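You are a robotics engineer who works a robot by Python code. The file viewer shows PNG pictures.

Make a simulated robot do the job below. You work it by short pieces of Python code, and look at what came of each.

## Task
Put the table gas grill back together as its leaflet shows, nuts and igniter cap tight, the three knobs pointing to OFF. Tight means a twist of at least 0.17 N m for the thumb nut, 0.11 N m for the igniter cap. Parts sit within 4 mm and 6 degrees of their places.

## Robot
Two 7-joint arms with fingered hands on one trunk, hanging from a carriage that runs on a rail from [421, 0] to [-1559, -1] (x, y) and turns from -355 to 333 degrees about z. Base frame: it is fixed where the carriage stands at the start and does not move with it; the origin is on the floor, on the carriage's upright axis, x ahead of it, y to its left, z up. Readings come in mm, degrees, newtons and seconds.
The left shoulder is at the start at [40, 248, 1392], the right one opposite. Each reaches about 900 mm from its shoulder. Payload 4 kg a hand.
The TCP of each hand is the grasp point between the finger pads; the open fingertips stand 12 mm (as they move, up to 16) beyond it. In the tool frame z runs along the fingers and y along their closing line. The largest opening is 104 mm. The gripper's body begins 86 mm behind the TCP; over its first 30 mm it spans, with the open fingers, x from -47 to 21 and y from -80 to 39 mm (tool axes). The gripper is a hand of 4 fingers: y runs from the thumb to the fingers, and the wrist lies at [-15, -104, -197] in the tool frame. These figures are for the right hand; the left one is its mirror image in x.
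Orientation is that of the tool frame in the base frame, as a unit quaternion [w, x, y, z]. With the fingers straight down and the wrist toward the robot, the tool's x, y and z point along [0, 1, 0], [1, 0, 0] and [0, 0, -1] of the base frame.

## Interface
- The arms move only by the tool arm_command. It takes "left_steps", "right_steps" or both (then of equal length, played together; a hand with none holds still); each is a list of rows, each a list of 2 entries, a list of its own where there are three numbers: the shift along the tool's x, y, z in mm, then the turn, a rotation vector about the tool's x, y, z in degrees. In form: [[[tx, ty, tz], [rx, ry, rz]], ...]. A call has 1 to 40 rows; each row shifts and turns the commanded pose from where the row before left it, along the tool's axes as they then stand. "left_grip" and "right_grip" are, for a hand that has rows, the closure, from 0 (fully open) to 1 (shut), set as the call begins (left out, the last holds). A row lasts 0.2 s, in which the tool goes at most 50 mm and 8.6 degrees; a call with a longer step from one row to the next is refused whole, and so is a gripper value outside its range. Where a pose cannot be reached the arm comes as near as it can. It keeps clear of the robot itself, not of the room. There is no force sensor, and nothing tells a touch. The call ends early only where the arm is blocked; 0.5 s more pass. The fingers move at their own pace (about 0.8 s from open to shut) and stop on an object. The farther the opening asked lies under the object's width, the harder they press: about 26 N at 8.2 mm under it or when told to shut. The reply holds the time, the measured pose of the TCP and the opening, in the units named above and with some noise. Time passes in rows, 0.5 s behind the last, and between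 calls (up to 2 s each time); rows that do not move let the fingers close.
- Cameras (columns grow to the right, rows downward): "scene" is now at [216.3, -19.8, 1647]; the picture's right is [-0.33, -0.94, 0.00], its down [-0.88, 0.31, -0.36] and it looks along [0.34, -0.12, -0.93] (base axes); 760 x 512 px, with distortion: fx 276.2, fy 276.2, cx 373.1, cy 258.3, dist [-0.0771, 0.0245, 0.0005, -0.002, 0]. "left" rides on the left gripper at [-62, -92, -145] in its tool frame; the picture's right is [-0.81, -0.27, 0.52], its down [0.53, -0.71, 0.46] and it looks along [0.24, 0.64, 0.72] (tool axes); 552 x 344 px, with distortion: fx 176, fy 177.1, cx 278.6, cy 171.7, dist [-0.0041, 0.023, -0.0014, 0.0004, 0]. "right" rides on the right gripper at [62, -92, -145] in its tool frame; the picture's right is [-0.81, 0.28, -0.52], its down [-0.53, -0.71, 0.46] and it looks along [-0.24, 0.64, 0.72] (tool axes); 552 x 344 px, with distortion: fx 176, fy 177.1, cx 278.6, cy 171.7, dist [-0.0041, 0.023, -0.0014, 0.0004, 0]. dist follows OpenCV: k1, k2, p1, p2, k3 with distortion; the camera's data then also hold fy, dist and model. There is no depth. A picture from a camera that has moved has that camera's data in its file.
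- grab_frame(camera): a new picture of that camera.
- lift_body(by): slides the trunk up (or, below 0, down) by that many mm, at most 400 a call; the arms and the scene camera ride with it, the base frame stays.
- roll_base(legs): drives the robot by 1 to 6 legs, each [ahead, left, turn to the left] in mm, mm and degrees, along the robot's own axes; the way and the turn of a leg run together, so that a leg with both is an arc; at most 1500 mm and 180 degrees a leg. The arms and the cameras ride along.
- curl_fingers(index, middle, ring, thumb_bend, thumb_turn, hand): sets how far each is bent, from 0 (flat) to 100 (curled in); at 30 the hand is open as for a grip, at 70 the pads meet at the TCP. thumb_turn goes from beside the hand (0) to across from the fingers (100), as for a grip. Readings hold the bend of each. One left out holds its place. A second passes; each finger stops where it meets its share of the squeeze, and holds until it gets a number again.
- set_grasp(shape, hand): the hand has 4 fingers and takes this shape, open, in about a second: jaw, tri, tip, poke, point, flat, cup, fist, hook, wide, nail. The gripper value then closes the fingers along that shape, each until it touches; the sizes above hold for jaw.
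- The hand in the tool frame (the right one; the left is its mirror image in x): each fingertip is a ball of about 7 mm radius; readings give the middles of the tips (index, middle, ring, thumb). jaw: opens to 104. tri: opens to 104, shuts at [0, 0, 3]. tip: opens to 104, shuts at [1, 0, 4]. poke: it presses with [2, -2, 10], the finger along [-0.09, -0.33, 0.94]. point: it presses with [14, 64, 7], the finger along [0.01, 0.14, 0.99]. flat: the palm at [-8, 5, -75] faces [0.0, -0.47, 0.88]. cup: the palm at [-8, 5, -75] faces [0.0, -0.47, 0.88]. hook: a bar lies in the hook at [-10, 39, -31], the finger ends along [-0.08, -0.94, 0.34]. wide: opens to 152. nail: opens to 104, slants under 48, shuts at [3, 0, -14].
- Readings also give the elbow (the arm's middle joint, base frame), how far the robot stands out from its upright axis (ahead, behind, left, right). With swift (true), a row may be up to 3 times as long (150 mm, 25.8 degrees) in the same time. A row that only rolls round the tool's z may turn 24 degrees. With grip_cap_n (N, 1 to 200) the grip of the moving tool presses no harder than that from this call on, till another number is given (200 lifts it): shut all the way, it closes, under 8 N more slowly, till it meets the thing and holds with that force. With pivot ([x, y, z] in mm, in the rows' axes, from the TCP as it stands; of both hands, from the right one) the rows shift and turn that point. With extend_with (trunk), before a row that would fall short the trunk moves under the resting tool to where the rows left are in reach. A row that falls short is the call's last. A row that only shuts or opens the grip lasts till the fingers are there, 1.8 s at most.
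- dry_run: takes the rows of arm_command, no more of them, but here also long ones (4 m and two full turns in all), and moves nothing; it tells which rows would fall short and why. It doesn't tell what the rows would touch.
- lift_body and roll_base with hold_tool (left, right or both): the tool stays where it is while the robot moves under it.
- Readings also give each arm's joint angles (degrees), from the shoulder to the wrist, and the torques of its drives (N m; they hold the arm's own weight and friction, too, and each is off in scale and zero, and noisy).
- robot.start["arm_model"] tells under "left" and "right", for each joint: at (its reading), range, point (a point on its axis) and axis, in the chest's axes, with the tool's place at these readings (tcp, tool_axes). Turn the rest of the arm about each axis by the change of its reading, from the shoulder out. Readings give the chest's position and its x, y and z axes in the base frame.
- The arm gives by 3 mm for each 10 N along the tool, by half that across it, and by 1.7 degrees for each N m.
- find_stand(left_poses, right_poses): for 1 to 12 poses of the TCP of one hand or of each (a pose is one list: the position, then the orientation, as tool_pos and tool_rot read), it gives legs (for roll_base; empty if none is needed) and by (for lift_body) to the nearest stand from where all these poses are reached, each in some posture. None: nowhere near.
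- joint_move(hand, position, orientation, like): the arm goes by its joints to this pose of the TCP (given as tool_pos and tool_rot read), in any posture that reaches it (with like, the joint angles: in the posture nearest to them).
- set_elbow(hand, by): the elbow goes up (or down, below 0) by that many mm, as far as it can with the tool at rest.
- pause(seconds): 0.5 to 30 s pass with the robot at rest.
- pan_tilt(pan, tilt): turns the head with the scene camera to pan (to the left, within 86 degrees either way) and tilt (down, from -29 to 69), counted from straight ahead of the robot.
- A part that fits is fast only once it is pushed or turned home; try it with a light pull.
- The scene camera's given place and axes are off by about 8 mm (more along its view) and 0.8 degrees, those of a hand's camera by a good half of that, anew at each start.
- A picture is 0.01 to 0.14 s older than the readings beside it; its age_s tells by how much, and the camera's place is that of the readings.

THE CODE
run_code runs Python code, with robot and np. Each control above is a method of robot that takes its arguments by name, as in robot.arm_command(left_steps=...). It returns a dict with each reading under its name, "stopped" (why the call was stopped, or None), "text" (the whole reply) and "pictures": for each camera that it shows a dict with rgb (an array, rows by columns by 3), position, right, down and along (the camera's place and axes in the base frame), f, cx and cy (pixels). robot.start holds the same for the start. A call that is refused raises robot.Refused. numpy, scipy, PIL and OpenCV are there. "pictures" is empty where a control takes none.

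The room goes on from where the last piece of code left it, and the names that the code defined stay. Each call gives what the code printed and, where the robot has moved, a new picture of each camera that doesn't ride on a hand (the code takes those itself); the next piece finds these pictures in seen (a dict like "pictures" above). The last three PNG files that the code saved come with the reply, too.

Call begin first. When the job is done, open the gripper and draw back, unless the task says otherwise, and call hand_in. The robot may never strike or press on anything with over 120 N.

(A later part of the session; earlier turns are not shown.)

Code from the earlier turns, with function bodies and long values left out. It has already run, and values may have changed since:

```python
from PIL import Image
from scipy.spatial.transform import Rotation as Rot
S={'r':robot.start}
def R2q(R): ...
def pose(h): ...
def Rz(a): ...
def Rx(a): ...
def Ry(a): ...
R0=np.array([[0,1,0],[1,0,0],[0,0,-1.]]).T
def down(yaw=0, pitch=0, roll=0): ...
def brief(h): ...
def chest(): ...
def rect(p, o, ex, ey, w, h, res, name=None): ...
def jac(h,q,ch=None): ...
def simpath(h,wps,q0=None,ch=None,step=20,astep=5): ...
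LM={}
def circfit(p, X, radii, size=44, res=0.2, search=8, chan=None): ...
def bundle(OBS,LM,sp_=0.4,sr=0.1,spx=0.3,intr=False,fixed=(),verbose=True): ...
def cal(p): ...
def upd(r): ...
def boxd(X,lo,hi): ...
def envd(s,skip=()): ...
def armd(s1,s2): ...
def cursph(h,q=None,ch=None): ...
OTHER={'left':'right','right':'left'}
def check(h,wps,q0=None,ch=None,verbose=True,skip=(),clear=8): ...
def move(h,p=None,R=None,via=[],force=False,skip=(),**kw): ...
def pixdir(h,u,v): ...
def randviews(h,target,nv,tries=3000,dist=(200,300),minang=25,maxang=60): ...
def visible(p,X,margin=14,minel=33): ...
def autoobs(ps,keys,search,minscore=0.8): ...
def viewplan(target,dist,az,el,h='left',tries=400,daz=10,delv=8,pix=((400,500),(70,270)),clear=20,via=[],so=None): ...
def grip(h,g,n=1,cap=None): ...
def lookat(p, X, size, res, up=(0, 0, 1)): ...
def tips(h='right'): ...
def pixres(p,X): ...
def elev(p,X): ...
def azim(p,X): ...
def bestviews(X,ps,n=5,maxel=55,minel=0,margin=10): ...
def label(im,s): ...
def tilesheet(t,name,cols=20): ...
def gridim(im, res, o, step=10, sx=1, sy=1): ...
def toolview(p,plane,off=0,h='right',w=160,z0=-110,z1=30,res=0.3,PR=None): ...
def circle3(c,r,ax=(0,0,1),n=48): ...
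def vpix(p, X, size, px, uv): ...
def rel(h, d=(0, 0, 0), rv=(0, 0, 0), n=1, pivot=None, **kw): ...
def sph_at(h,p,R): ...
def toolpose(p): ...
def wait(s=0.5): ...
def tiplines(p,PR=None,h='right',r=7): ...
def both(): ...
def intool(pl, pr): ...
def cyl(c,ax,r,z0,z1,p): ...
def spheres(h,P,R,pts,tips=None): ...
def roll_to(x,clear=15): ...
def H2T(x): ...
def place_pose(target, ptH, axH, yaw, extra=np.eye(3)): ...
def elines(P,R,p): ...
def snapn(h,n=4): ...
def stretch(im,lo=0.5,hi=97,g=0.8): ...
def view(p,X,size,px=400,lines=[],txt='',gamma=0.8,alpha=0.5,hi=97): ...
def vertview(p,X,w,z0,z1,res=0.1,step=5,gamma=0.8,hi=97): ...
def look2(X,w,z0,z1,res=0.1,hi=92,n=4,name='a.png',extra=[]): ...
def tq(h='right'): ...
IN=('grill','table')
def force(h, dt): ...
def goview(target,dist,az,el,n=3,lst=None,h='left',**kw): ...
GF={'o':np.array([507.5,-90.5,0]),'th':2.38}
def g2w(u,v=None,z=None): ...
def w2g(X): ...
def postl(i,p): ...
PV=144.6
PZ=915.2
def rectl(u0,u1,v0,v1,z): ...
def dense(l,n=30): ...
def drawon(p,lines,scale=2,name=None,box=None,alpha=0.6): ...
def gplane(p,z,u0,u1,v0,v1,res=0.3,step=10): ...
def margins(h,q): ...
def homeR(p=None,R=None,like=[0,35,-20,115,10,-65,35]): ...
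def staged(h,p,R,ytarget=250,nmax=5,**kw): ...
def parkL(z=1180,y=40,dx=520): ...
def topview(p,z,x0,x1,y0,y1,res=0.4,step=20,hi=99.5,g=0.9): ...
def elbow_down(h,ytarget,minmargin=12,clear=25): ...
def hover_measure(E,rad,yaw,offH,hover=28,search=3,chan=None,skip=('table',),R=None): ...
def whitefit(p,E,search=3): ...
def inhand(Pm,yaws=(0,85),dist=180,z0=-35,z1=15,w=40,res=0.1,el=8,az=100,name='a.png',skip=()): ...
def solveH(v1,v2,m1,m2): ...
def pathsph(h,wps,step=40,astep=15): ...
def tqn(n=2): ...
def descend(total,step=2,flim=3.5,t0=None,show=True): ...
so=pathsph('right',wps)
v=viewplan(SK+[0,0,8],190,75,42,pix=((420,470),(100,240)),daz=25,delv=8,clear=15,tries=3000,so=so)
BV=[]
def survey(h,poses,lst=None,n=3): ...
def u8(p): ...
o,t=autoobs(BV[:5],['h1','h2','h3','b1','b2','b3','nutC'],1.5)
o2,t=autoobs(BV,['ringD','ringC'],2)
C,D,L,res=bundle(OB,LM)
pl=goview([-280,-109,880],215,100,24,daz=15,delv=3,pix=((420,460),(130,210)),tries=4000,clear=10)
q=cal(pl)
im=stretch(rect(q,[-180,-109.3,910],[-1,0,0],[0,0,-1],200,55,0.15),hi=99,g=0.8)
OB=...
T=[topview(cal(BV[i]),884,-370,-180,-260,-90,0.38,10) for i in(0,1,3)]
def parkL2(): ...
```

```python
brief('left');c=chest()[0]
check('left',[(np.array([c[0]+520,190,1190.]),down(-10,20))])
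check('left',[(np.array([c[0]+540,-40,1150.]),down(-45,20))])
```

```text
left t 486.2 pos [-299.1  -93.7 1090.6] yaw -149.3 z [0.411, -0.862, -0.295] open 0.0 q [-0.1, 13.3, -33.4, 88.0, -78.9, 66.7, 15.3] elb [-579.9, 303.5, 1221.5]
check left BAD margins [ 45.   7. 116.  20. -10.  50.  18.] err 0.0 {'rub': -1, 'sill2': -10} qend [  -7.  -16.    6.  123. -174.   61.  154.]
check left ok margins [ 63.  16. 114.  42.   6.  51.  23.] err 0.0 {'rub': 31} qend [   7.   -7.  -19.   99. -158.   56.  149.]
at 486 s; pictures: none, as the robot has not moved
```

```python
def ik2(h,p,R,like,ch=None,n=60):
    q=np.array(like,float);like=q.copy()
    for it in range(n):
        P,RR,pts,J=jac(h,q,ch);e=np.r_[np.array(p)-P,200*Rot.from_matrix(R@RR.T).as_rotvec()]
        e*=min(1,80/np.linalg.norm(e));Jp=J.T@np.linalg.inv(J@J.T+25*np.eye(6))
        q=q+np.degrees(Jp@e)+(0.3*(np.eye(7)-Jp@J)@(like-q) if it<n-8 else 0)
    return q,np.linalg.norm(e)
def jcheck(h,q1,clear=20):
    q0=np.array(S['r'][h+'_joint angles']);so=cursph(OTHER[h]);D={}
    for t in np.linspace(0,1,25):
        s=cursph(h,q0+(q1-q0)*t);d=envd(s);d['arm']=armd(s,so)
        for k,v in d.items(): D[k]=min(D.get(k,1e9),v)
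    return min(D.values())>clear,{k:round(v) for k,v in D.items() if v<50}
def jmove(h,p,R,like,clear=20):
    q,e=ik2(h,p,R,like);ok,D=jcheck(h,q,clear)
    if not ok or e>1 or margins(h,q).min()<3: raise RuntimeError('jmove %s %s %s'%(q.round(0),e,D))
    upd(robot.joint_move(hand=h,position=[float(x) for x in p],orientation=R2q(R),like=[float(x) for x in q]));brief(h)
LLIKE=[10,0,-10,110,0,-70,0]
for y,z in((150,1220),(60,1220),(0,1220)):
    q,e=ik2('left',[c[0]+530,y,z],down(-10,15),LLIKE);print(q.round(0),e,jcheck('left',q),jac('left',q)[2][3])
```

```text
[  1.   1.  -9. 123.   1. -71.   1.] 5.307209024767306e-14 (True, {'rub': 30}) [-567.7  247.5 1215.4]
[  3.  -6. -20. 118. -12. -71.   7.] 7.644414267050668e-14 (True, {'rub': 30}) [-558.8  201.3 1219.8]
[  5. -11. -27. 112. -20. -70.  12.] 1.2265579773554615e-13 (True, {'rub': 30}) [-550.7  171.6 1226.8]
at 486 s; pictures: none, as the robot has not moved
```

```python
def parkL(y=170,z=1220,dx=540):
    c=chest()[0];P,Ra=pose('left')
    if P[2]<1060: staged('left',np.r_[P[:2],1090],Ra)
    for like in(LLIKE,[20,15,-25,110,10,-70,15]):
        try: jmove('left',[c[0]+dx,y,z],down(-5,15),like);return
        except RuntimeError as e: print(e)
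    raise RuntimeError('park')
parkL()
B=np.array([-272.5,-109.7,887])
for y in(-109.7,-210):
  for x0 in(-647,-720):
    ch=(np.array([x0,0,1538.]),np.eye(3));p=np.array([B[0],y,B[2]])
    o=simpath('right',[([x0+450,-200,1020],down(-20)),(p+[0,0,70],down(-90)),(p,down(-90))],None,ch)
    print(x0,y,o[-1][0].round(0),o[-1][1],round(o[-1][2],1),np.min([margins('right',x[0]) for x in o],0).round(0),armd(cursph('right',o[-1][0],ch),cursph('left',None,ch)))
```

```text
Traceback (most recent call last):
  File "code90", line 9, in <module>
    parkL()
    ~~~~~^^
  File "code90", line 6, in parkL
    try: jmove('left',[c[0]+dx,y,z],down(-5,15),like);return
         ~~~~~^^^^^^^^^^^^^^^^^^^^^^^^^^^^^^^^^^^^^^^
  File "code89", line 18, in jmove
    upd(robot.joint_move(hand=h,position=[float(x) for x in p],orientation=R2q(R),like=[float(x) for x in q]));brief(h)
        ~~~~~~~~~~~~~~~~^^^^^^^^^^^^^^^^^^^^^^^^^^^^^^^^^^^^^^^^^^^^^^^^^^^^^^^^^^^^^^^^^^^^^^^^^^^^^^^^^^^^^
Refused: it found no way there; nothing moved
at 486 s; pictures: scene
```

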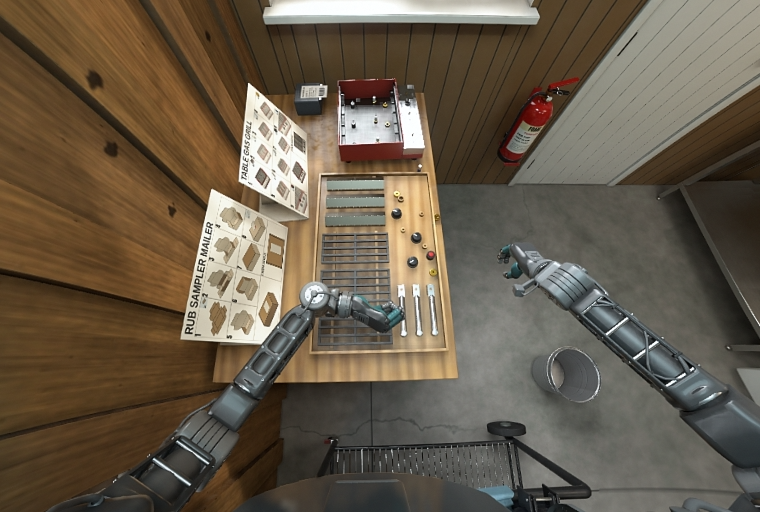

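```python
def jmove(h,p,R,like,clear=20):
    q,e=ik2(h,p,R,like);ok,D=jcheck(h,q,clear)
    if not ok or e>1 or margins(h,q).min()<3: raise RuntimeError('jmove %s %s %s'%(q.round(0),e,D))
    q0=np.array(S['r'][h+'_joint angles']);n=max(1,int(np.ceil(np.abs(q-q0).max()/50)))
    for i in range(1,n+1):
        qi=q0+(q-q0)*i/n;P,RR,_,_=jac(h,qi)
        if i==n: P,RR=p,R
        r=upd(robot.joint_move(hand=h,position=[float(x) for x in P],orientation=R2q(RR),like=[float(x) for x in qi]))
        dq=np.abs(np.array(r[h+'_joint angles'])-qi).max()
        if r.get('stopped') or (dq>25 and i<n): brief(h);raise Exception('jmove deviates %s'%qi.round(0))
    brief(h)
parkL()
B=np.array([-272.5,-109.7,887])
for y in(-109.7,-210):
  for x0 in(-647,-720):
    ch=(np.array([x0,0,1538.]),np.eye(3));p=np.array([B[0],y,B[2]])
    o=simpath('right',[([x0+450,-200,1020],down(-20)),(p+[0,0,70],down(-90)),(p,down(-90))],None,ch)
    print(x0,y,o[-1][0].round(0),o[-1][1],round(o[-1][2],1),np.min([margins('right',x[0]) for x in o],0).round(0),armd(cursph('right',o[-1][0],ch),cursph('left',None,ch)))
```

```text
left t 491.5 pos [-104.8  170.7 1219.3] yaw -5.0 z [0.256, -0.024, -0.966] open 0.0 q [4.2, 11.5, -13.5, 121.2, 1.0, -71.5, 14.5] elb [-549.7, 302.7, 1225.5]
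-647 -109.7 [  4.  -9. -30.  64. -37. -93. 126.] [-559.9 -181.7 1222.5] 0.0 [ 59.  14. 110.  30. 126.  11.  46.] 176.3349173055239
-720 -109.7 [ 18. -13. -27.  45. -34. -88. 127.] [-556.3 -164.  1248.5] 0.0 [ 59.  10. 111.  30. 129.  15.  45.] 164.54923679829017
-647 -210 [ -1.   1. -25.  75. -32. -91. 119.] [-585.8 -243.1 1212.8] 0.0 [ 59.  24. 111.  30. 131.  14.  53.] 233.48288050762403
-720 -210 [ 12.  -2. -24.  60. -31. -88. 119.] [-586.7 -226.7 1226.5] 0.0 [ 59.  21. 111.  30. 133.  16.  53.] 230.58739693215256
at 491 s; pictures: scene
```

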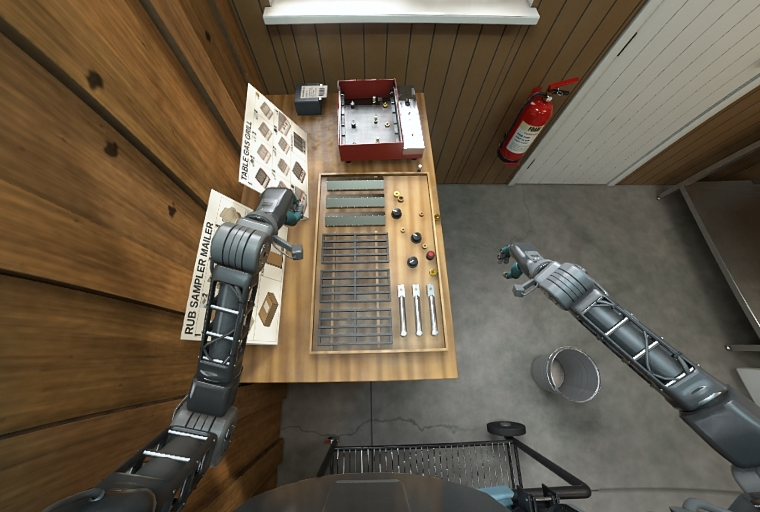

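```python
def pick_burner_down(k,g=0.71,dy=0):
    Hh=LM[k].copy();R=down(-90);G=np.array([Hh[0]-65,Hh[1]-0.2+dy,887.])
    grip('right',g,n=1);move('right',G+[0,0,90],R,via=[([G[0]+50,-220,1020],down(-30))],quiet=True);wait()
    move('right',G+[0,0,30],R,skip=('table',),step=15,quiet=True);wait()
    pr=cal(snapn('right',3));P,Rm=toolpose(pr);Hn,s=circfit(pr,Hh,[(4.3,1)],search=3);d=G+(Hn-Hh)-P;print('seen',Hn-Hh,round(s,1),'todo',d)
    assert np.linalg.norm(d[:2])<5
    rel('right',[d[0],d[1],0]);t0=tqn(2);rel('right',[0,0,d[2]+10],n=3);descend(10,2.5,3,t0)
    wait();pr=cal(snapn('right',3));P,Rm=toolpose(pr);Hn,s=circfit(pr,Hh,[(4.3,1)],search=3);hh=R0@Rm.T@(Hn-P);print('hole in H',hh);tips()
    return pr,Hn
pr,Hn=pick_burner_down('h1')
Image.fromarray(view(pr,pose('right')[0],170,700,[circle3(Hn,4.5)]+tiplines(pr,toolpose(pr)),hi=99.9)).save('a.png')
```

```text
seen [-0.1 -0.   0. ] 2.5 todo [ -0.7   0.2 -29.1]
2:z894.1 F[-0.5 -0.  -0.4] | 5:z892.1 F[-0.2 -0.1 -0.4] | 8:z890.2 F[-0.3  0.5  0.2] | 10:z886.9 F[-0.4  0.6  0.6]
hole in H [-0.1 65.1 -2.8]
tri open 27.4 bend [58.0, 58.0, 95.0, 60.0, 100.0] tips [[8.7, 21.8, 4.1], [-8.7, 21.4, 4.2], [-25.4, -8.0, -55.2], [0.3, -24.0, 4.7]]
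at 503 s; pictures: scene, a.png
```

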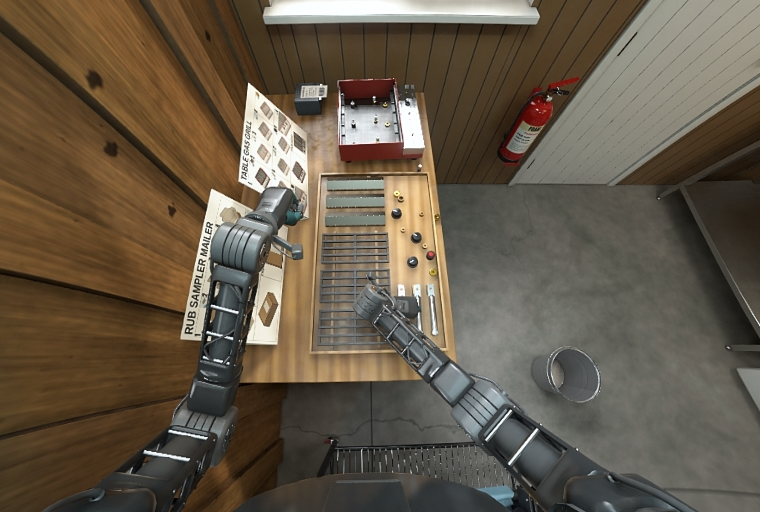

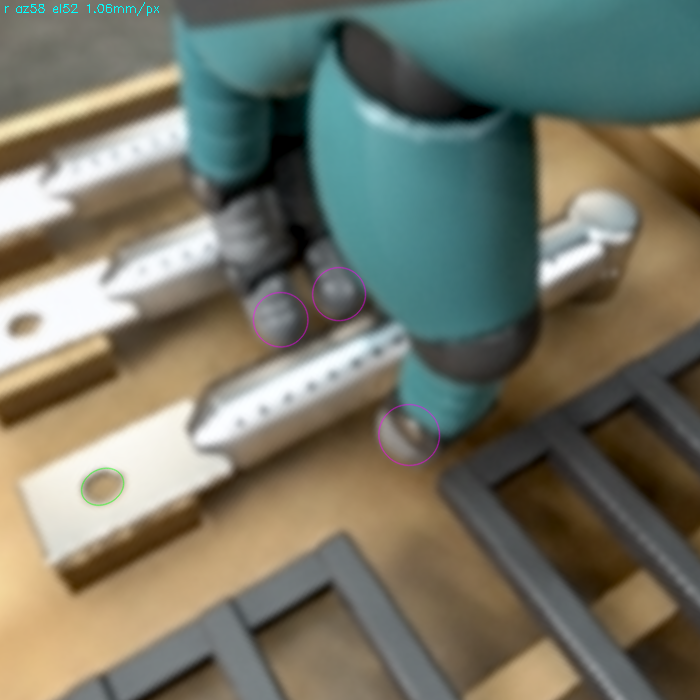

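```python
def burner_in_hand(hH=np.array([0,65,-3.]),bH=np.array([0,-80,6.])):
    wait();pr=cal(snapn('right',3));q=intool(pr,pr)
    a,s1=circfit(q,hH,[(4.3,0)],search=5);b,s2=circfit(q,bH,[(10,0)],search=5);print('hole',a,round(s1,1),'boss',b,round(s2,1))
    return q,a,b
def bview(q,a,b): return np.hstack([view(q,a,50,300,[circle3(a,4.4)],hi=99.5),view(q,b,50,300,[circle3(b,10)],hi=99.5)])
T=[bview(*burner_in_hand())]
grip('right',1,cap=6);tips();grip('right',1,n=2,cap=14);tips()
T.append(bview(*burner_in_hand()))
rel('right',[0,0,40],n=5);tips()
T.append(bview(*burner_in_hand()));tilesheet(T,'a.png',2)
```

```text
hole [ 0.  65.1 -3. ] 2.9 boss [ -1.1 -79.5   6. ] 1.9
tri open 13.3 bend [63.0, 63.0, 98.0, 65.0, 100.0] tips [[9.0, 15.5, 3.8], [-6.8, 16.6, 3.5], [-25.0, -7.0, -60.3], [0.4, -15.4, 4.0]]
tri open 14.0 bend [63.0, 64.0, 100.0, 65.0, 100.0] tips [[9.0, 15.5, 3.8], [-6.8, 16.6, 3.5], [-24.6, -4.7, -64.9], [0.1, -15.4, 3.1]]
hole [ 1.1 65.  -3. ] 3.3 boss [  0.9 -79.9   6. ] 1.9
tri open 14.0 bend [63.0, 63.0, 100.0, 65.0, 100.0] tips [[9.0, 15.5, 3.8], [-6.8, 16.6, 3.5], [-24.6, -4.7, -64.9], [0.1, -15.4, 3.1]]
hole [ 1.3 65.2 -3. ] 3.1 boss [  0.5 -78.7   6. ] 1.8
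at 508 s; pictures: scene, a.png
```

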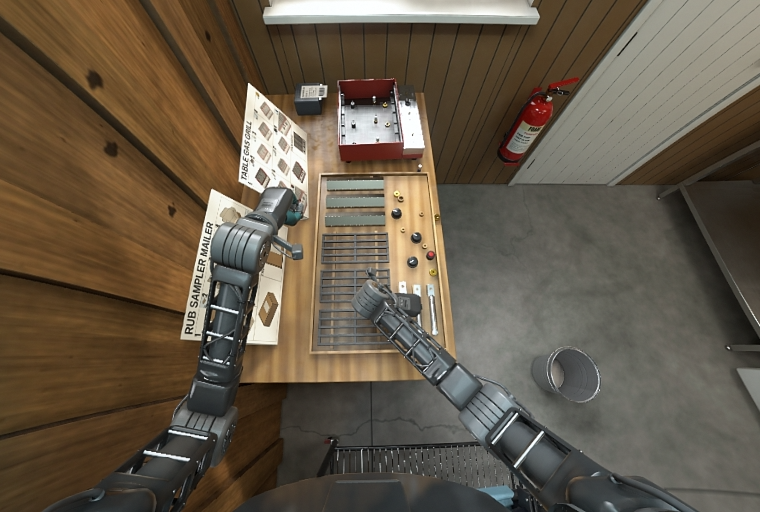

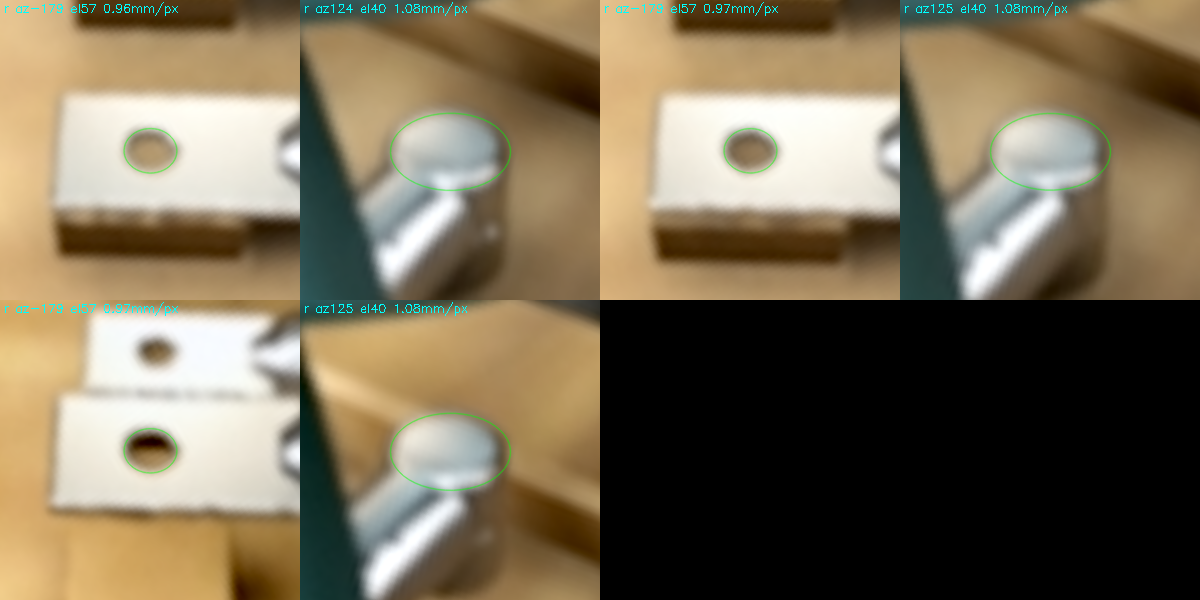

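```python
move('right',[-200,-230,1070],down(0),via=[([-260,-130,1000],down(-85))],skip=('table',))
roll_to(30);brief('right');tips()
Pm=np.array([500,-190,1130.]);move('right',Pm,down(80))
so=cursph('right')
v=viewplan(Pm+[0,0,-10],235,95,-12,pix=((410,440),(140,200)),daz=12,delv=5,clear=15,tries=4000,so=so);print(v)
```

```text
check right BAD margins [ 74.  25.  97.  27. 143.   2.  43.] err 0.0 {} qend [ 14.  54. -50. 117.  12. -61.  61.]
Traceback (most recent call last):
  File "code94", line 2, in <module>
    move('right',[-200,-230,1070],down(0),via=[([-260,-130,1000],down(-85))],skip=('table',))
    ~~~~^^^^^^^^^^^^^^^^^^^^^^^^^^^^^^^^^^^^^^^^^^^^^^^^^^^^^^^^^^^^^^^^^^^^^^^^^^^^^^^^^^^^^
  File "code24", line 51, in move
    if not check(h,list(via)+[(p,R)],verbose=False,skip=skip) and not force: raise RuntimeError('path check failed')
                                                                             ^^^^^^^^^^^^^^^^^^^^^^^^^^^^^^^^^^^^^^^
RuntimeError: path check failed
at 508 s; pictures: none, as the robot has not moved
```

```python
move('right',[-200,-230,1070],down(0),via=[([-265,-125,965],down(-88)),([-230,-190,1000],down(-40))],skip=('table',))
roll_to(30);brief('right');tips()
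Pm=np.array([500,-190,1130.]);move('right',Pm,down(0))
so=cursph('right')
v=viewplan(Pm+[0,-30,-10],235,125,-10,pix=((410,440),(140,200)),daz=15,delv=5,clear=15,tries=4000,so=so);print(v)
```

```text
right t 511.1 pos [-200.9 -228.3 1070.1] yaw -0.2 z [0.0, 0.006, -1.0] open 14.1 q [14.6, 54.2, -51.0, 116.7, 11.8, -60.2, 62.2] elb [-538.5, -497.6, 1341.2]
chest [35.5, 1.0, 1539.5]
right t 515.1 pos [ 482.4 -226.9 1068.9] yaw -0.2 z [0.001, 0.001, -1.0] open 14.2 q [14.7, 53.8, -51.2, 116.6, 11.3, -60.7, 62.3] elb [144.6, -497.7, 1338.9]
tri open 14.2 bend [63.0, 64.0, 100.0, 65.0, 100.0] tips [[9.0, 15.5, 3.8], [-9.5, 15.4, 4.3], [-24.6, -4.7, -64.9], [0.1, -15.4, 3.1]]
right t 516.1 pos [ 500.  -190.5 1131.8] yaw -0.2 z [0.0, 0.0, -1.0] open 14.2 q [20.9, 49.2, -49.7, 121.1, 15.8, -72.3, 59.0] elb [176.1, -478.9, 1330.7]
(array([ 543.3,  -82.6, 1200.7]), array([[ 0.5, -0.3,  0.8],
       [ 0.7, -0.4, -0.6],
       [ 0.5,  0.9, -0.1]]))
at 516 s; pictures: scene
```

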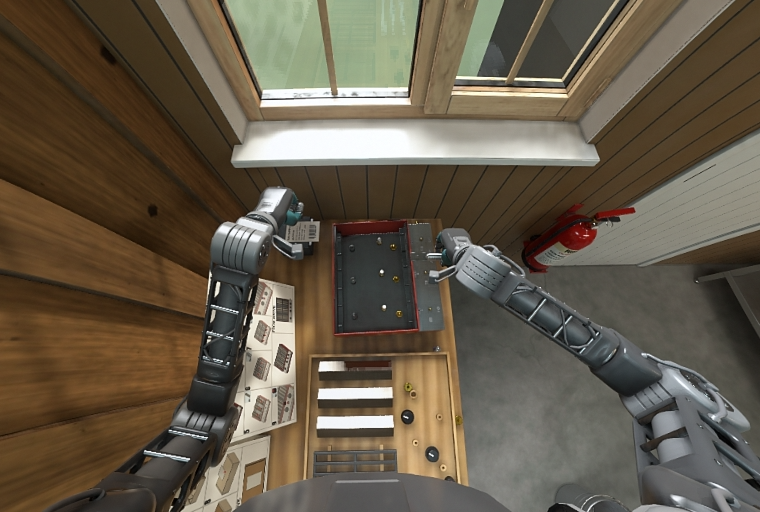

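```python
move('left',*v,step=25,astep=6);HV=[]
def hview(n=3):
    wait();pr=cal(snapn('right',n));pl=cal(snapn('left',n));return intool(pr,pr),intool(pl,pr)
qr,ql=hview();HV.append(ql)
move('right',Pm+[-10,-20,0],down(85));qr,ql=hview();HV.append(ql);print([(azim(q,np.zeros(3)),elev(q,np.zeros(3))) for q in HV])
def sideH(q,x=0,y0=-100,y1=90,z0=-35,z1=20,res=0.15):
    return gridim(stretch(rect(q,[x,y0,z1],[0,1,0],[0,0,-1],y1-y0,z1-z0,res),hi=99,g=0.8),res,(y0,z1),10,1,-1)
tilesheet([sideH(q,1) for q in HV],'a.png',1)
```

```text
left t 520.5 pos [ 540.9  -82.8 1200.4] yaw -121.2 z [0.803, -0.593, -0.052] open 0.0 q [5.5, 8.1, -36.0, 79.9, -18.1, 44.6, -2.2] elb [132.0, 275.2, 1220.3]
right t 524.7 pos [ 490.  -209.7 1129.1] yaw 85.1 z [-0.002, -0.004, -1.0] open 13.0 q [38.8, 57.2, -59.1, 101.2, 93.1, -58.1, -57.9] elb [210.5, -509.2, 1396.1]
[(np.float64(113.13637768574507), np.float64(-8.922902090485126)), (np.float64(23.31081976959981), np.float64(-7.530016362047002))]
at 525 s; pictures: scene, a.png
```

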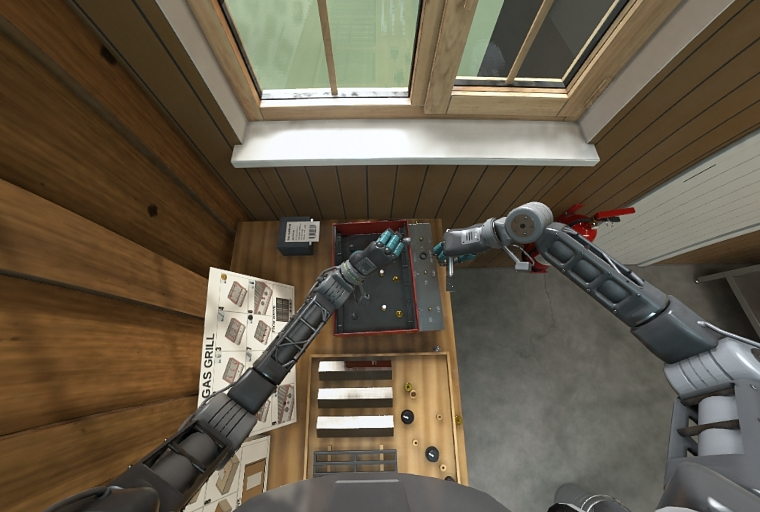

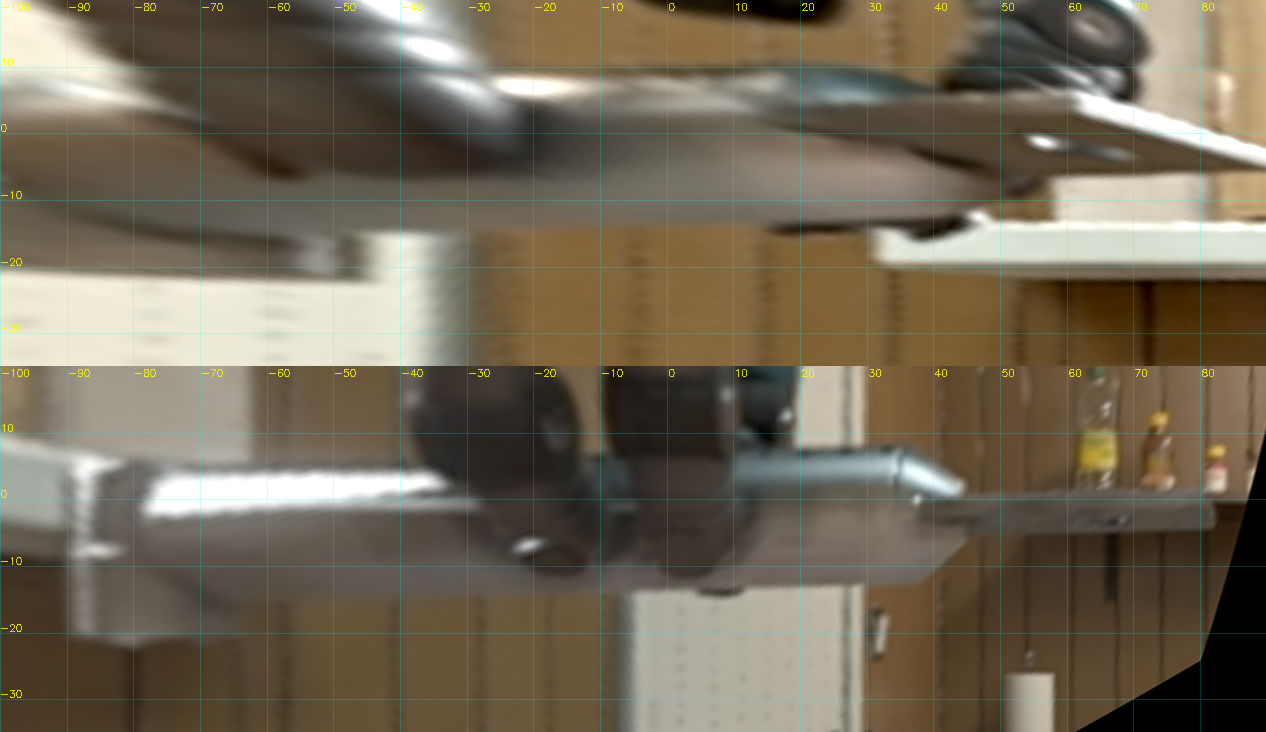

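```python
def bframe(hH,bH,roll=0):
    # burner frame: origin = tab-top centre of the hole, y toward the tab, z up; boss top lies 8.9 above the tab top
    d=np.array(hH,float)-np.array(bH,float);d/=np.linalg.norm(d);x=np.cross(d,[0,0,1]);x/=np.linalg.norm(x)
    Rb=np.c_[x,d,np.cross(x,d)]@Rx(np.degrees(np.arctan2(8.9,145)))@Ry(roll);return np.array(hH,float),Rb
def blines(o,Rb,p):
    W=lambda X:np.array(X,float)@Rb.T+o
    return [W([[-11,-26,0],[-11,16,0],[11,16,0],[11,-26,0]]),W([[-11,-26,-2.5],[-11,16,-2.5],[11,16,-2.5],[11,-26,-2.5]]),W(circle3([0,0,0],4.5))]+cyl(W([0,-145,0]),Rb[:,2],10,-17,8.9,p)
hH=np.array([-0.3,65.2,-0.8]);bH=np.array([1.3,-79.9,4.7]);ob,Rb=bframe(hH,bH)
def bshow(views,ob,Rb,name='a.png'):
    T=[view(q,ob+Rb@c,44,400,blines(ob,Rb,q),hi=99,alpha=0.4) for c in([0,0,0],[0,-145,-4]) for q in views];tilesheet(T,name,len(views))
bshow([qr]+HV,ob,Rb)
```

```text
at 525 s; pictures: a.png
```

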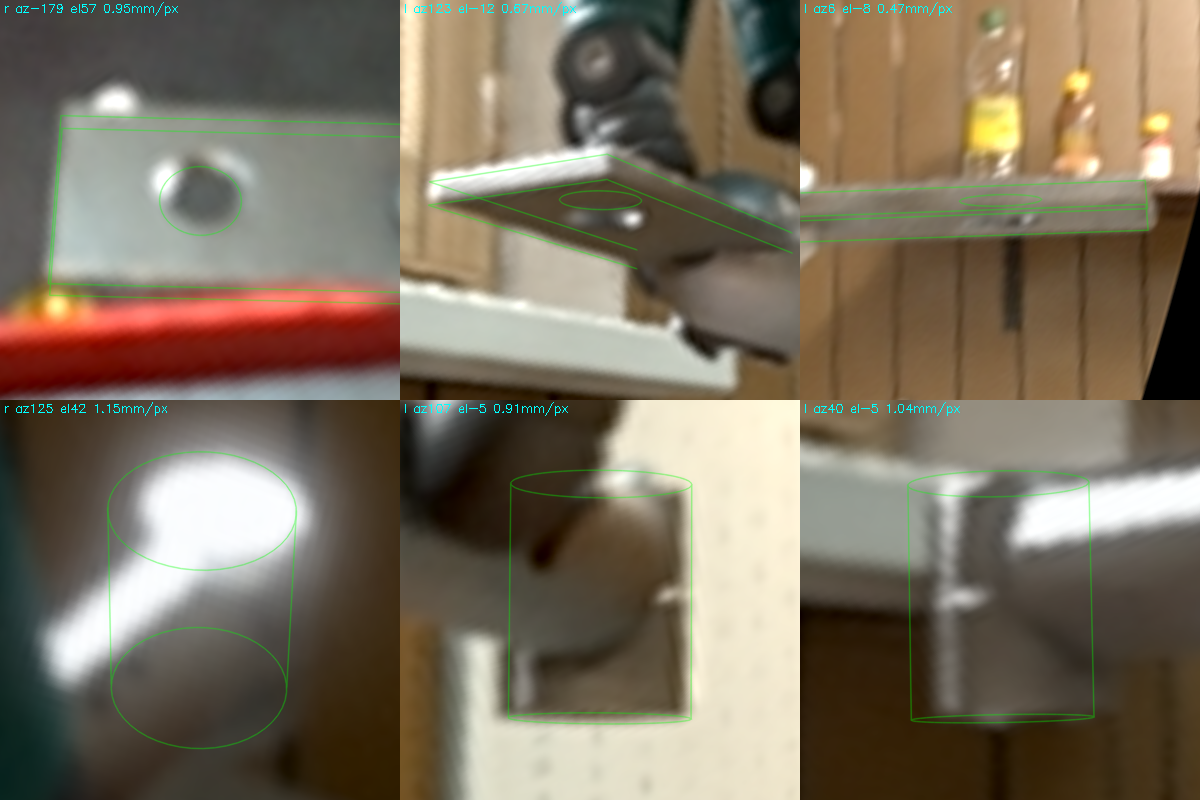

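```python
hH=np.array([0.4,65.6,-0.6]);bH=np.array([1.8,-79.4,4.7]);ob,Rb=bframe(hH,bH)
def part_pose(oH,RH,ow,Rw):
    # tool pose such that the in-hand frame (oH,RH in H) coincides with world frame (ow,Rw)
    A=Rw@RH.T   # H -> world
    return np.array(ow)-A@oH,A@R0
def burner_target(i,up): return g2w(116.4*i,PV+0.2,917.7+up),Rz(GF['th'])
bi=1
p,R=part_pose(ob,Rb,*burner_target(bi,24));print(p,np.round(R[:,2],3).tolist())
move('right',[520,-220,1080],down(10))
wps=[(p+[-10,-30,110],R),(p+[0,0,70],R),(p+[0,0,-24],R)];so=pathsph('right',wps)
ST=g2w(116.4*bi,PV,PZ)
v=viewplan(ST+[0,-10,12],185,100,58,pix=((410,460),(120,220)),daz=20,delv=5,clear=15,tries=4000,so=so);print(v)
move('left',*v,step=25,astep=6)
move('right',p+[0,0,70],R,via=[(p+[-10,-30,110],R)],skip=('grill',));wait()
move('right',p+[0,0,16],R,skip=IN,step=15);wait()
def bcheck(bi,name='a.png'):
    wait();pr=cal(snapn('right',4));pl=cal(snapn('left',4));P,Rm=toolpose(pr);A=Rm@R0.T;o=P+A@ob;Rw=A@Rb
    ST=g2w(116.4*bi,PV,PZ);J=g2w(116.4*bi,0,901.)
    print('hole-stud',w2g(o)-w2g(ST),'boss-jet',w2g(o+Rw@[0,-145,-17])-w2g(J))
    tl=[(l,(255,0,0)) for l in(circle3(ST,9),circle3(ST+[0,0,15],2.6),circle3(J,10.5,n=6),circle3(J+[0,0,9],3.7))]
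    T=[view(q,c,64,500,blines(o,Rw,q)+tl,hi=98,alpha=0.35) for q in(pr,pl) for c in((ST+o)/2,(J+o+Rw@[0,-145,-5])/2)];tilesheet(T,name,2)
    return pr,pl
pr,pl=bcheck(bi)
```

```text
[619.5  -6.5 943.9] [0.001, -0.025, -1.0]
right t 527.8 pos [ 521.5 -220.1 1080.8] yaw 9.8 z [-0.0, 0.006, -1.0] open 13.0 q [20.3, 52.4, -50.8, 111.2, 21.9, -54.6, 47.1] elb [166.9, -490.3, 1340.0]
(array([ 717.8,   62. , 1007.8]), array([[ 0.8,  0.2,  0.5],
       [ 0.3, -0.9, -0.1],
       [ 0.4,  0.3, -0.9]]))
left t 530.8 pos [ 720.    61.4 1009.2] yaw -76.4 z [0.502, -0.148, -0.852] open 0.0 q [52.3, 15.1, -84.7, 38.1, -24.1, 20.7, 51.0] elb [331.9, 301.8, 1344.4]
right t 533.1 pos [ 618.5   -7.5 1012.4] yaw 2.1 z [0.001, -0.031, -1.0] open 13.2 q [34.9, 7.4, -59.9, 67.4, 2.2, -60.0, 56.1] elb [271.5, -264.0, 1279.9]
right t 534.8 pos [616.6  -9.2 960.6] yaw 1.6 z [-0.002, -0.031, -1.0] open 13.2 q [33.8, 3.9, -60.4, 56.5, -1.2, -51.8, 58.6] elb [268.2, -245.0, 1279.7]
hole-stud [-1.7 -2.5 43.5] boss-jet [-2.3 -3.  41.6]
at 536 s; pictures: scene, a.png
```

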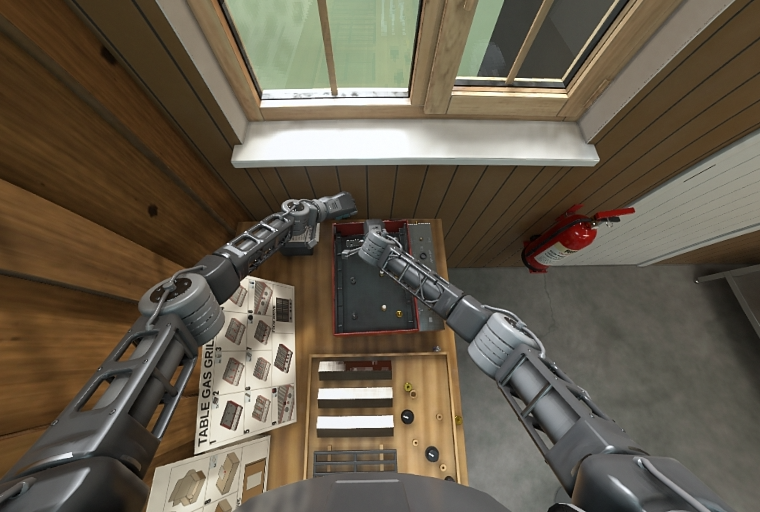

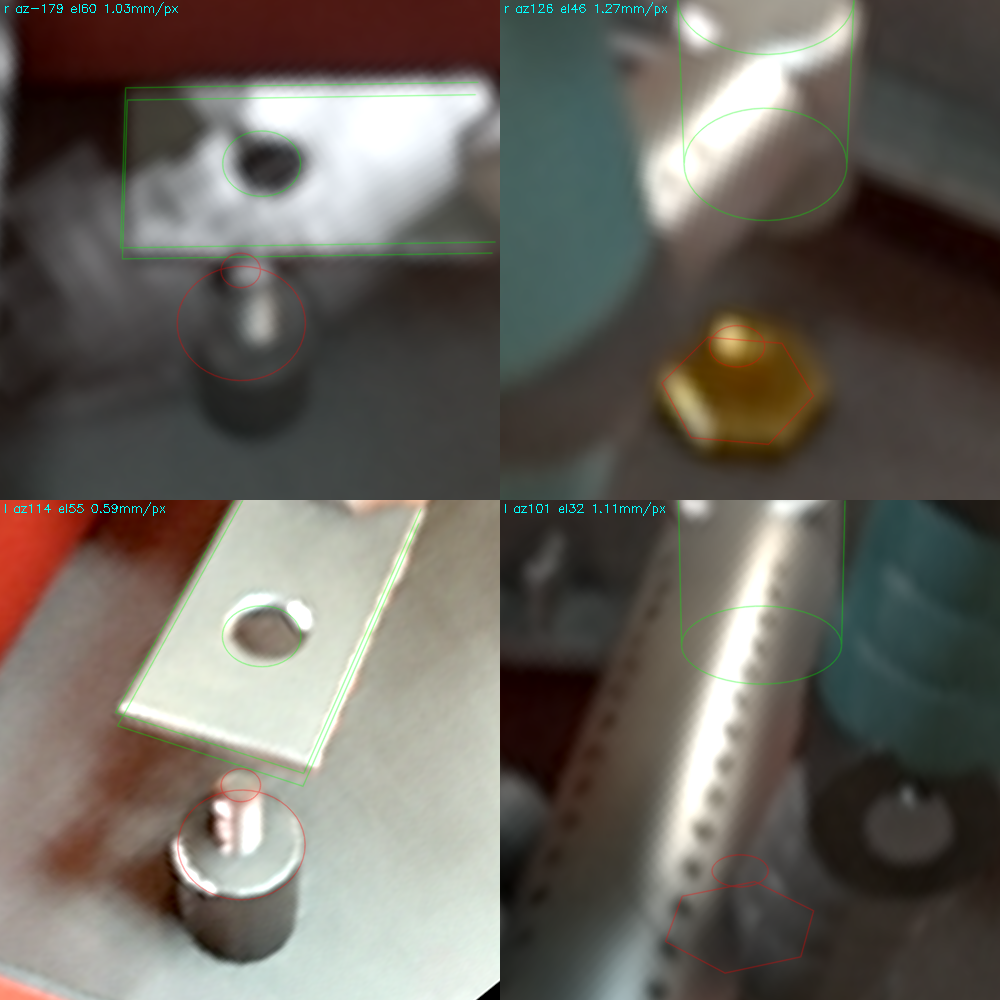

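```python
rel('right',Rz(GF['th'])@[3.0,2.3,0],rv=[0.2,0,0.1]);rel('right',[0,0,-21],n=4)
pr,pl=bcheck(bi)
```

```text
hole-stud [ 1.8 -0.9 23.3] boss-jet [ 1.1 -1.3 20.1]
at 538 s; pictures: scene, a.png
```

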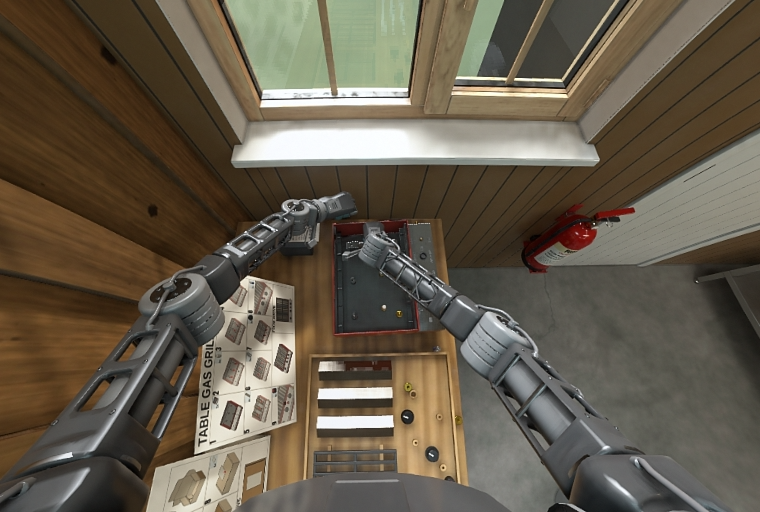

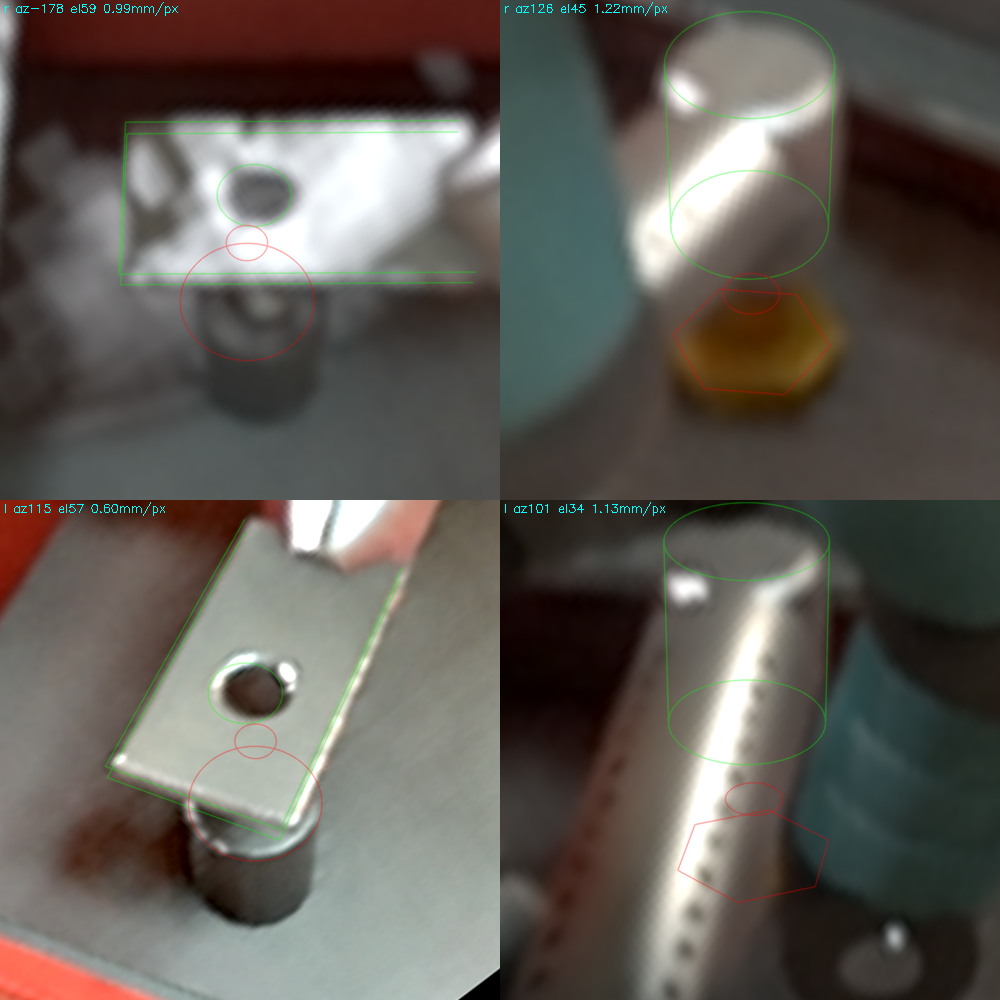

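```python
dn,F=descend(25,2,4.0);tips()
pr,pl=bcheck(bi)
```

```text
2:z938.2 F[-0.1 -0.2 -0.6] | 4:z937.1 F[ 1.   0.3 -0.9] | 6:z934.1 F[ 0.2 -0.4 -0.3] | 8:z932.0 F[-0.2 -0.4  0.5] | 10:z931.3 F[ 0.3 -0.4 -1. ] | 12:z928.0 F[-0.8 -0.7  1. ] | 14:z926.3 F[-0.3 -0.4  0.2] | 16:z924.7 F[-0.3 -0.6 -0.2] | 18:z922.9 F[-0.3 -0.7  0.8] | 20:z919.2 F[ 1.2 -0.1 -1.2] | 22:z918.7 F[-1.7 -1.3  4.9]
tri open 13.1 bend [64.0, 65.0, 100.0, 66.0, 100.0] tips [[9.0, 13.9, 3.5], [-8.9, 15.6, 3.1], [-24.6, -4.7, -64.9], [-1.0, -15.8, 3.3]]
hole-stud [ 1.3 -1.2  2.9] boss-jet [ 0.7 -1.6 -0.5]
at 546 s; pictures: scene, a.png
```

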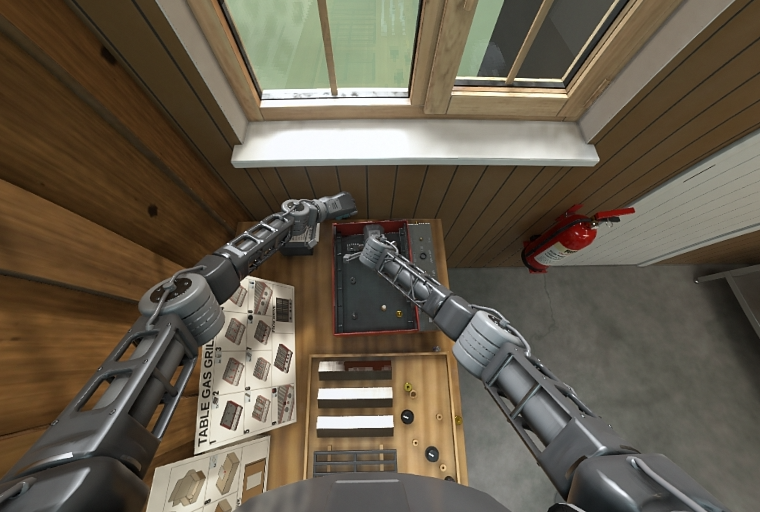

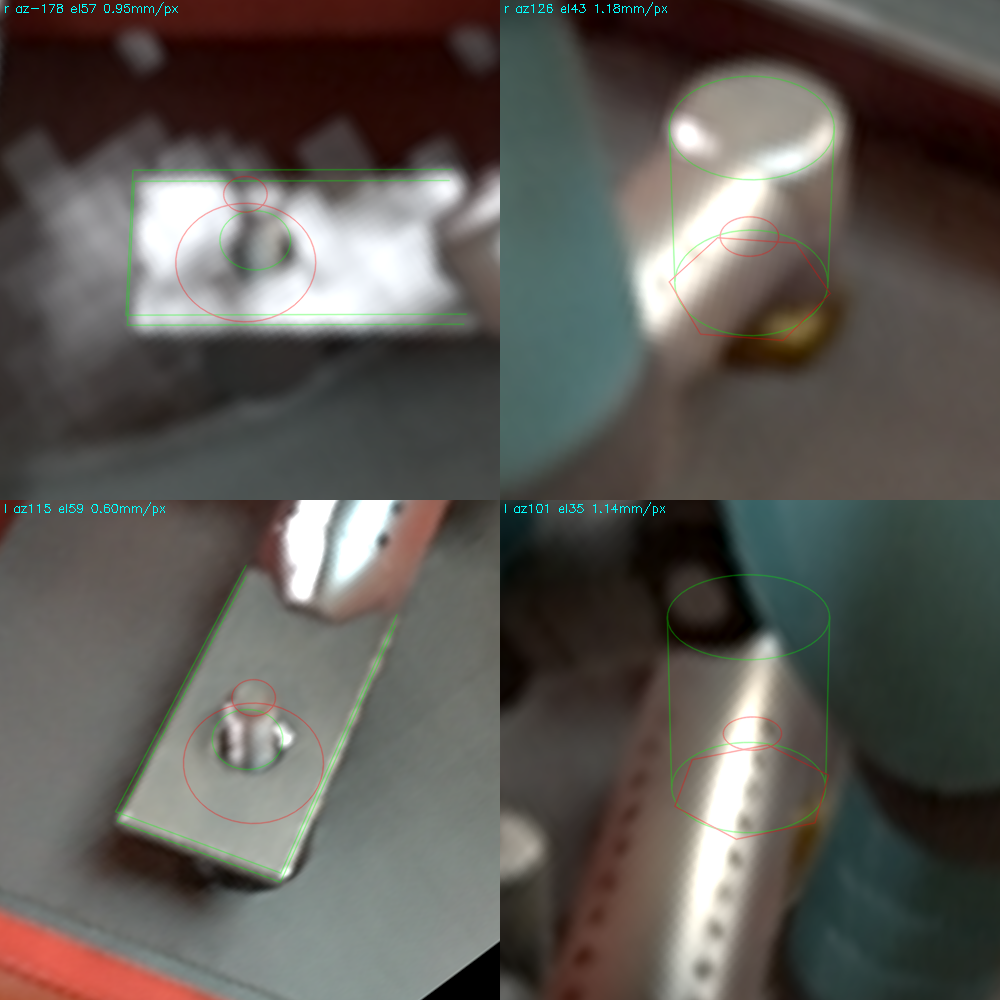

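```python
def seat_release(g=0.73,up=45):
    rel('right',[0,0,-1.5]);rel('right',[0,0,3]);t0=tqn(2);grip('right',g,n=2);wait();print('F after release',force('right',tq()-t0));tips()
    rel('right',[0,0,up],n=5)
seat_release();move('right',[590,-90,1040],None,via=[(pose('right')[0]+[-3,-5,45],None)],skip=IN)
wait();pl=cal(snapn('left',3));pr=cal(snapn('right',3));o,Rw=burner_target(bi,0)
tilesheet([view(q,g2w(116.4*bi,72,915),230,550,blines(o,Rw,q),hi=98,alpha=0.35) for q in(pr,pl)],'a.png')
```

```text
F after release [-1.   0.2 -0.9]
tri open 29.0 bend [59.0, 59.0, 95.0, 58.0, 100.0] tips [[8.8, 22.2, 3.9], [-9.1, 20.8, 4.6], [-24.9, -7.1, -56.3], [0.2, -21.7, 3.7]]
right t 551.8 pos [ 589.9  -88.8 1040.2] yaw 1.5 z [0.0, -0.02, -1.0] open 28.9 q [29.5, 23.1, -56.7, 87.7, 6.7, -64.2, 54.4] elb [240.2, -354.3, 1280.0]
at 552 s; pictures: scene, a.png
```

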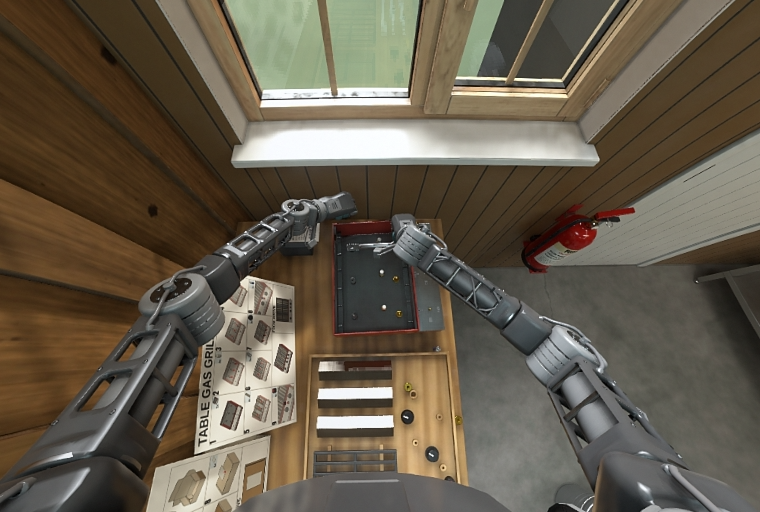

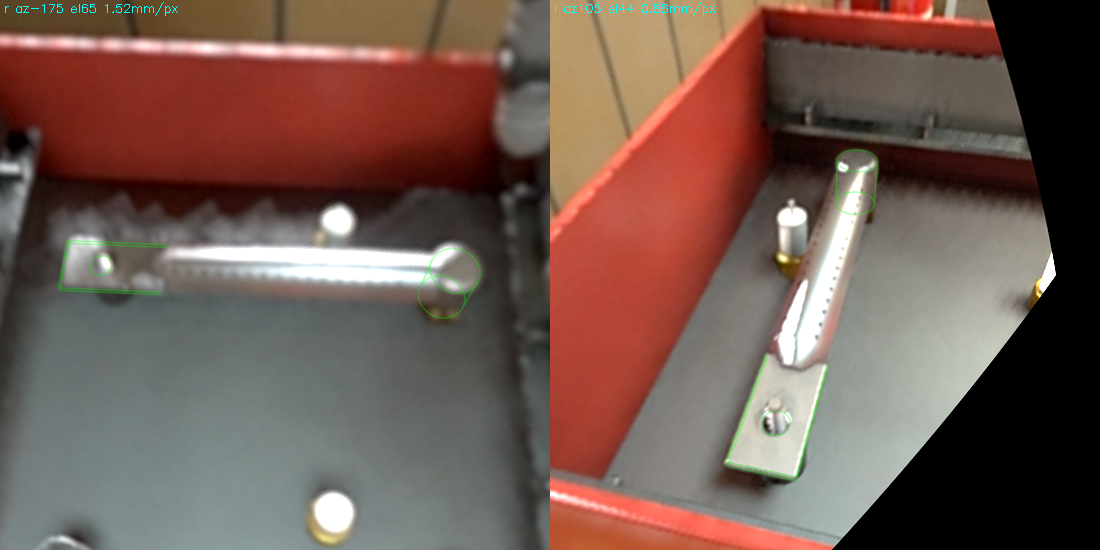

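```python
def to_tray(x0,y=170):
    P,R=pose('right');c=chest()[0]
    move('right',[c[0]+460,-260,1080],down(0),skip=('grill',),quiet=True);elbow_down('right',440)
    parkL(y);roll_to(x0)
def grab_burner():
    q,a0,b0=burner_in_hand();grip('right',1,cap=6);grip('right',1,n=2,cap=14);tips()
    q,a,b=burner_in_hand();T=[bview(q,a,b)]
    rel('right',[0,0,40],n=5);tips();q,a1,b1=burner_in_hand();T.append(bview(q,a1,b1));tilesheet(T,'b.png',2)
    def zfit(a,a1):
        d=a1-q['position'];t=(a[:2]-q['position'][:2])@d[:2]/(d[:2]@d[:2]);return q['position']+d*t
    print('lifted',zfit(a,a1),zfit(b,b1));return zfit(a,a1),zfit(b,b1)
to_tray(-650)
pr,Hn=pick_burner_down('h2')
hH,bH=grab_burner()
```

```text
right elbow [82.0, -438.2, 1278.1] planned [  77.6 -435.  1272.4]
left t 556.8 pos [ 718.1   61.2 1093.4] yaw -76.3 z [0.503, -0.141, -0.853] open 0.0 q [65.3, 26.4, -99.7, 61.2, -24.4, 10.3, 67.5] elb [351.3, 365.7, 1410.8]
left t 560.7 pos [ 576.9  169.2 1218.5] yaw -5.0 z [0.259, -0.027, -0.966] open 0.0 q [5.8, 16.8, -16.9, 121.3, 2.8, -71.3, 19.9] elb [134.8, 331.0, 1229.3]
chest [-648.7, -1.3, 1539.1]
seen [-0.7 -3.6  0. ] 2.1 todo [ -0.7  -2.4 -30.1]
2:z895.5 F[-0.3  0.1  1.3] | 5:z893.2 F[-0.5  0.2  1.4] | 8:z889.8 F[-0.2  0.5  1.2] | 10:z888.5 F[-0.4  0.6  1.6]
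hole in H [ 1.  64.2 -4.2]
tri open 30.3 bend [58.0, 58.0, 95.0, 58.0, 100.0] tips [[8.9, 22.4, 4.0], [-7.6, 23.0, 4.7], [-24.9, -7.1, -56.3], [-0.3, -23.0, 2.7]]
hole [ 1.  64.5 -3. ] 3.1 boss [ -1.7 -78.    6. ] 1.8
tri open 15.5 bend [65.0, 65.0, 100.0, 62.0, 100.0] tips [[8.1, 12.2, 4.2], [-7.7, 12.7, 2.8], [-25.7, -6.6, -63.7], [-0.8, -16.9, 2.7]]
hole [-1.9 64.5 -3. ] 3.0 boss [ -2.2 -78.3   6. ] 1.8
tri open 14.5 bend [64.0, 65.0, 100.0, 63.0, 100.0] tips [[8.7, 13.6, 4.6], [-8.3, 14.0, 4.3], [-24.8, -3.6, -66.0], [-0.8, -16.9, 2.7]]
hole [-1.7 64.5 -3. ] 2.7 boss [ -2.9 -76.5   6. ] 1.9
lifted [-1.8 64.5 -2.8] [ -1.8 -78.1   4.4]
at 581 s; pictures: scene, b.png
```

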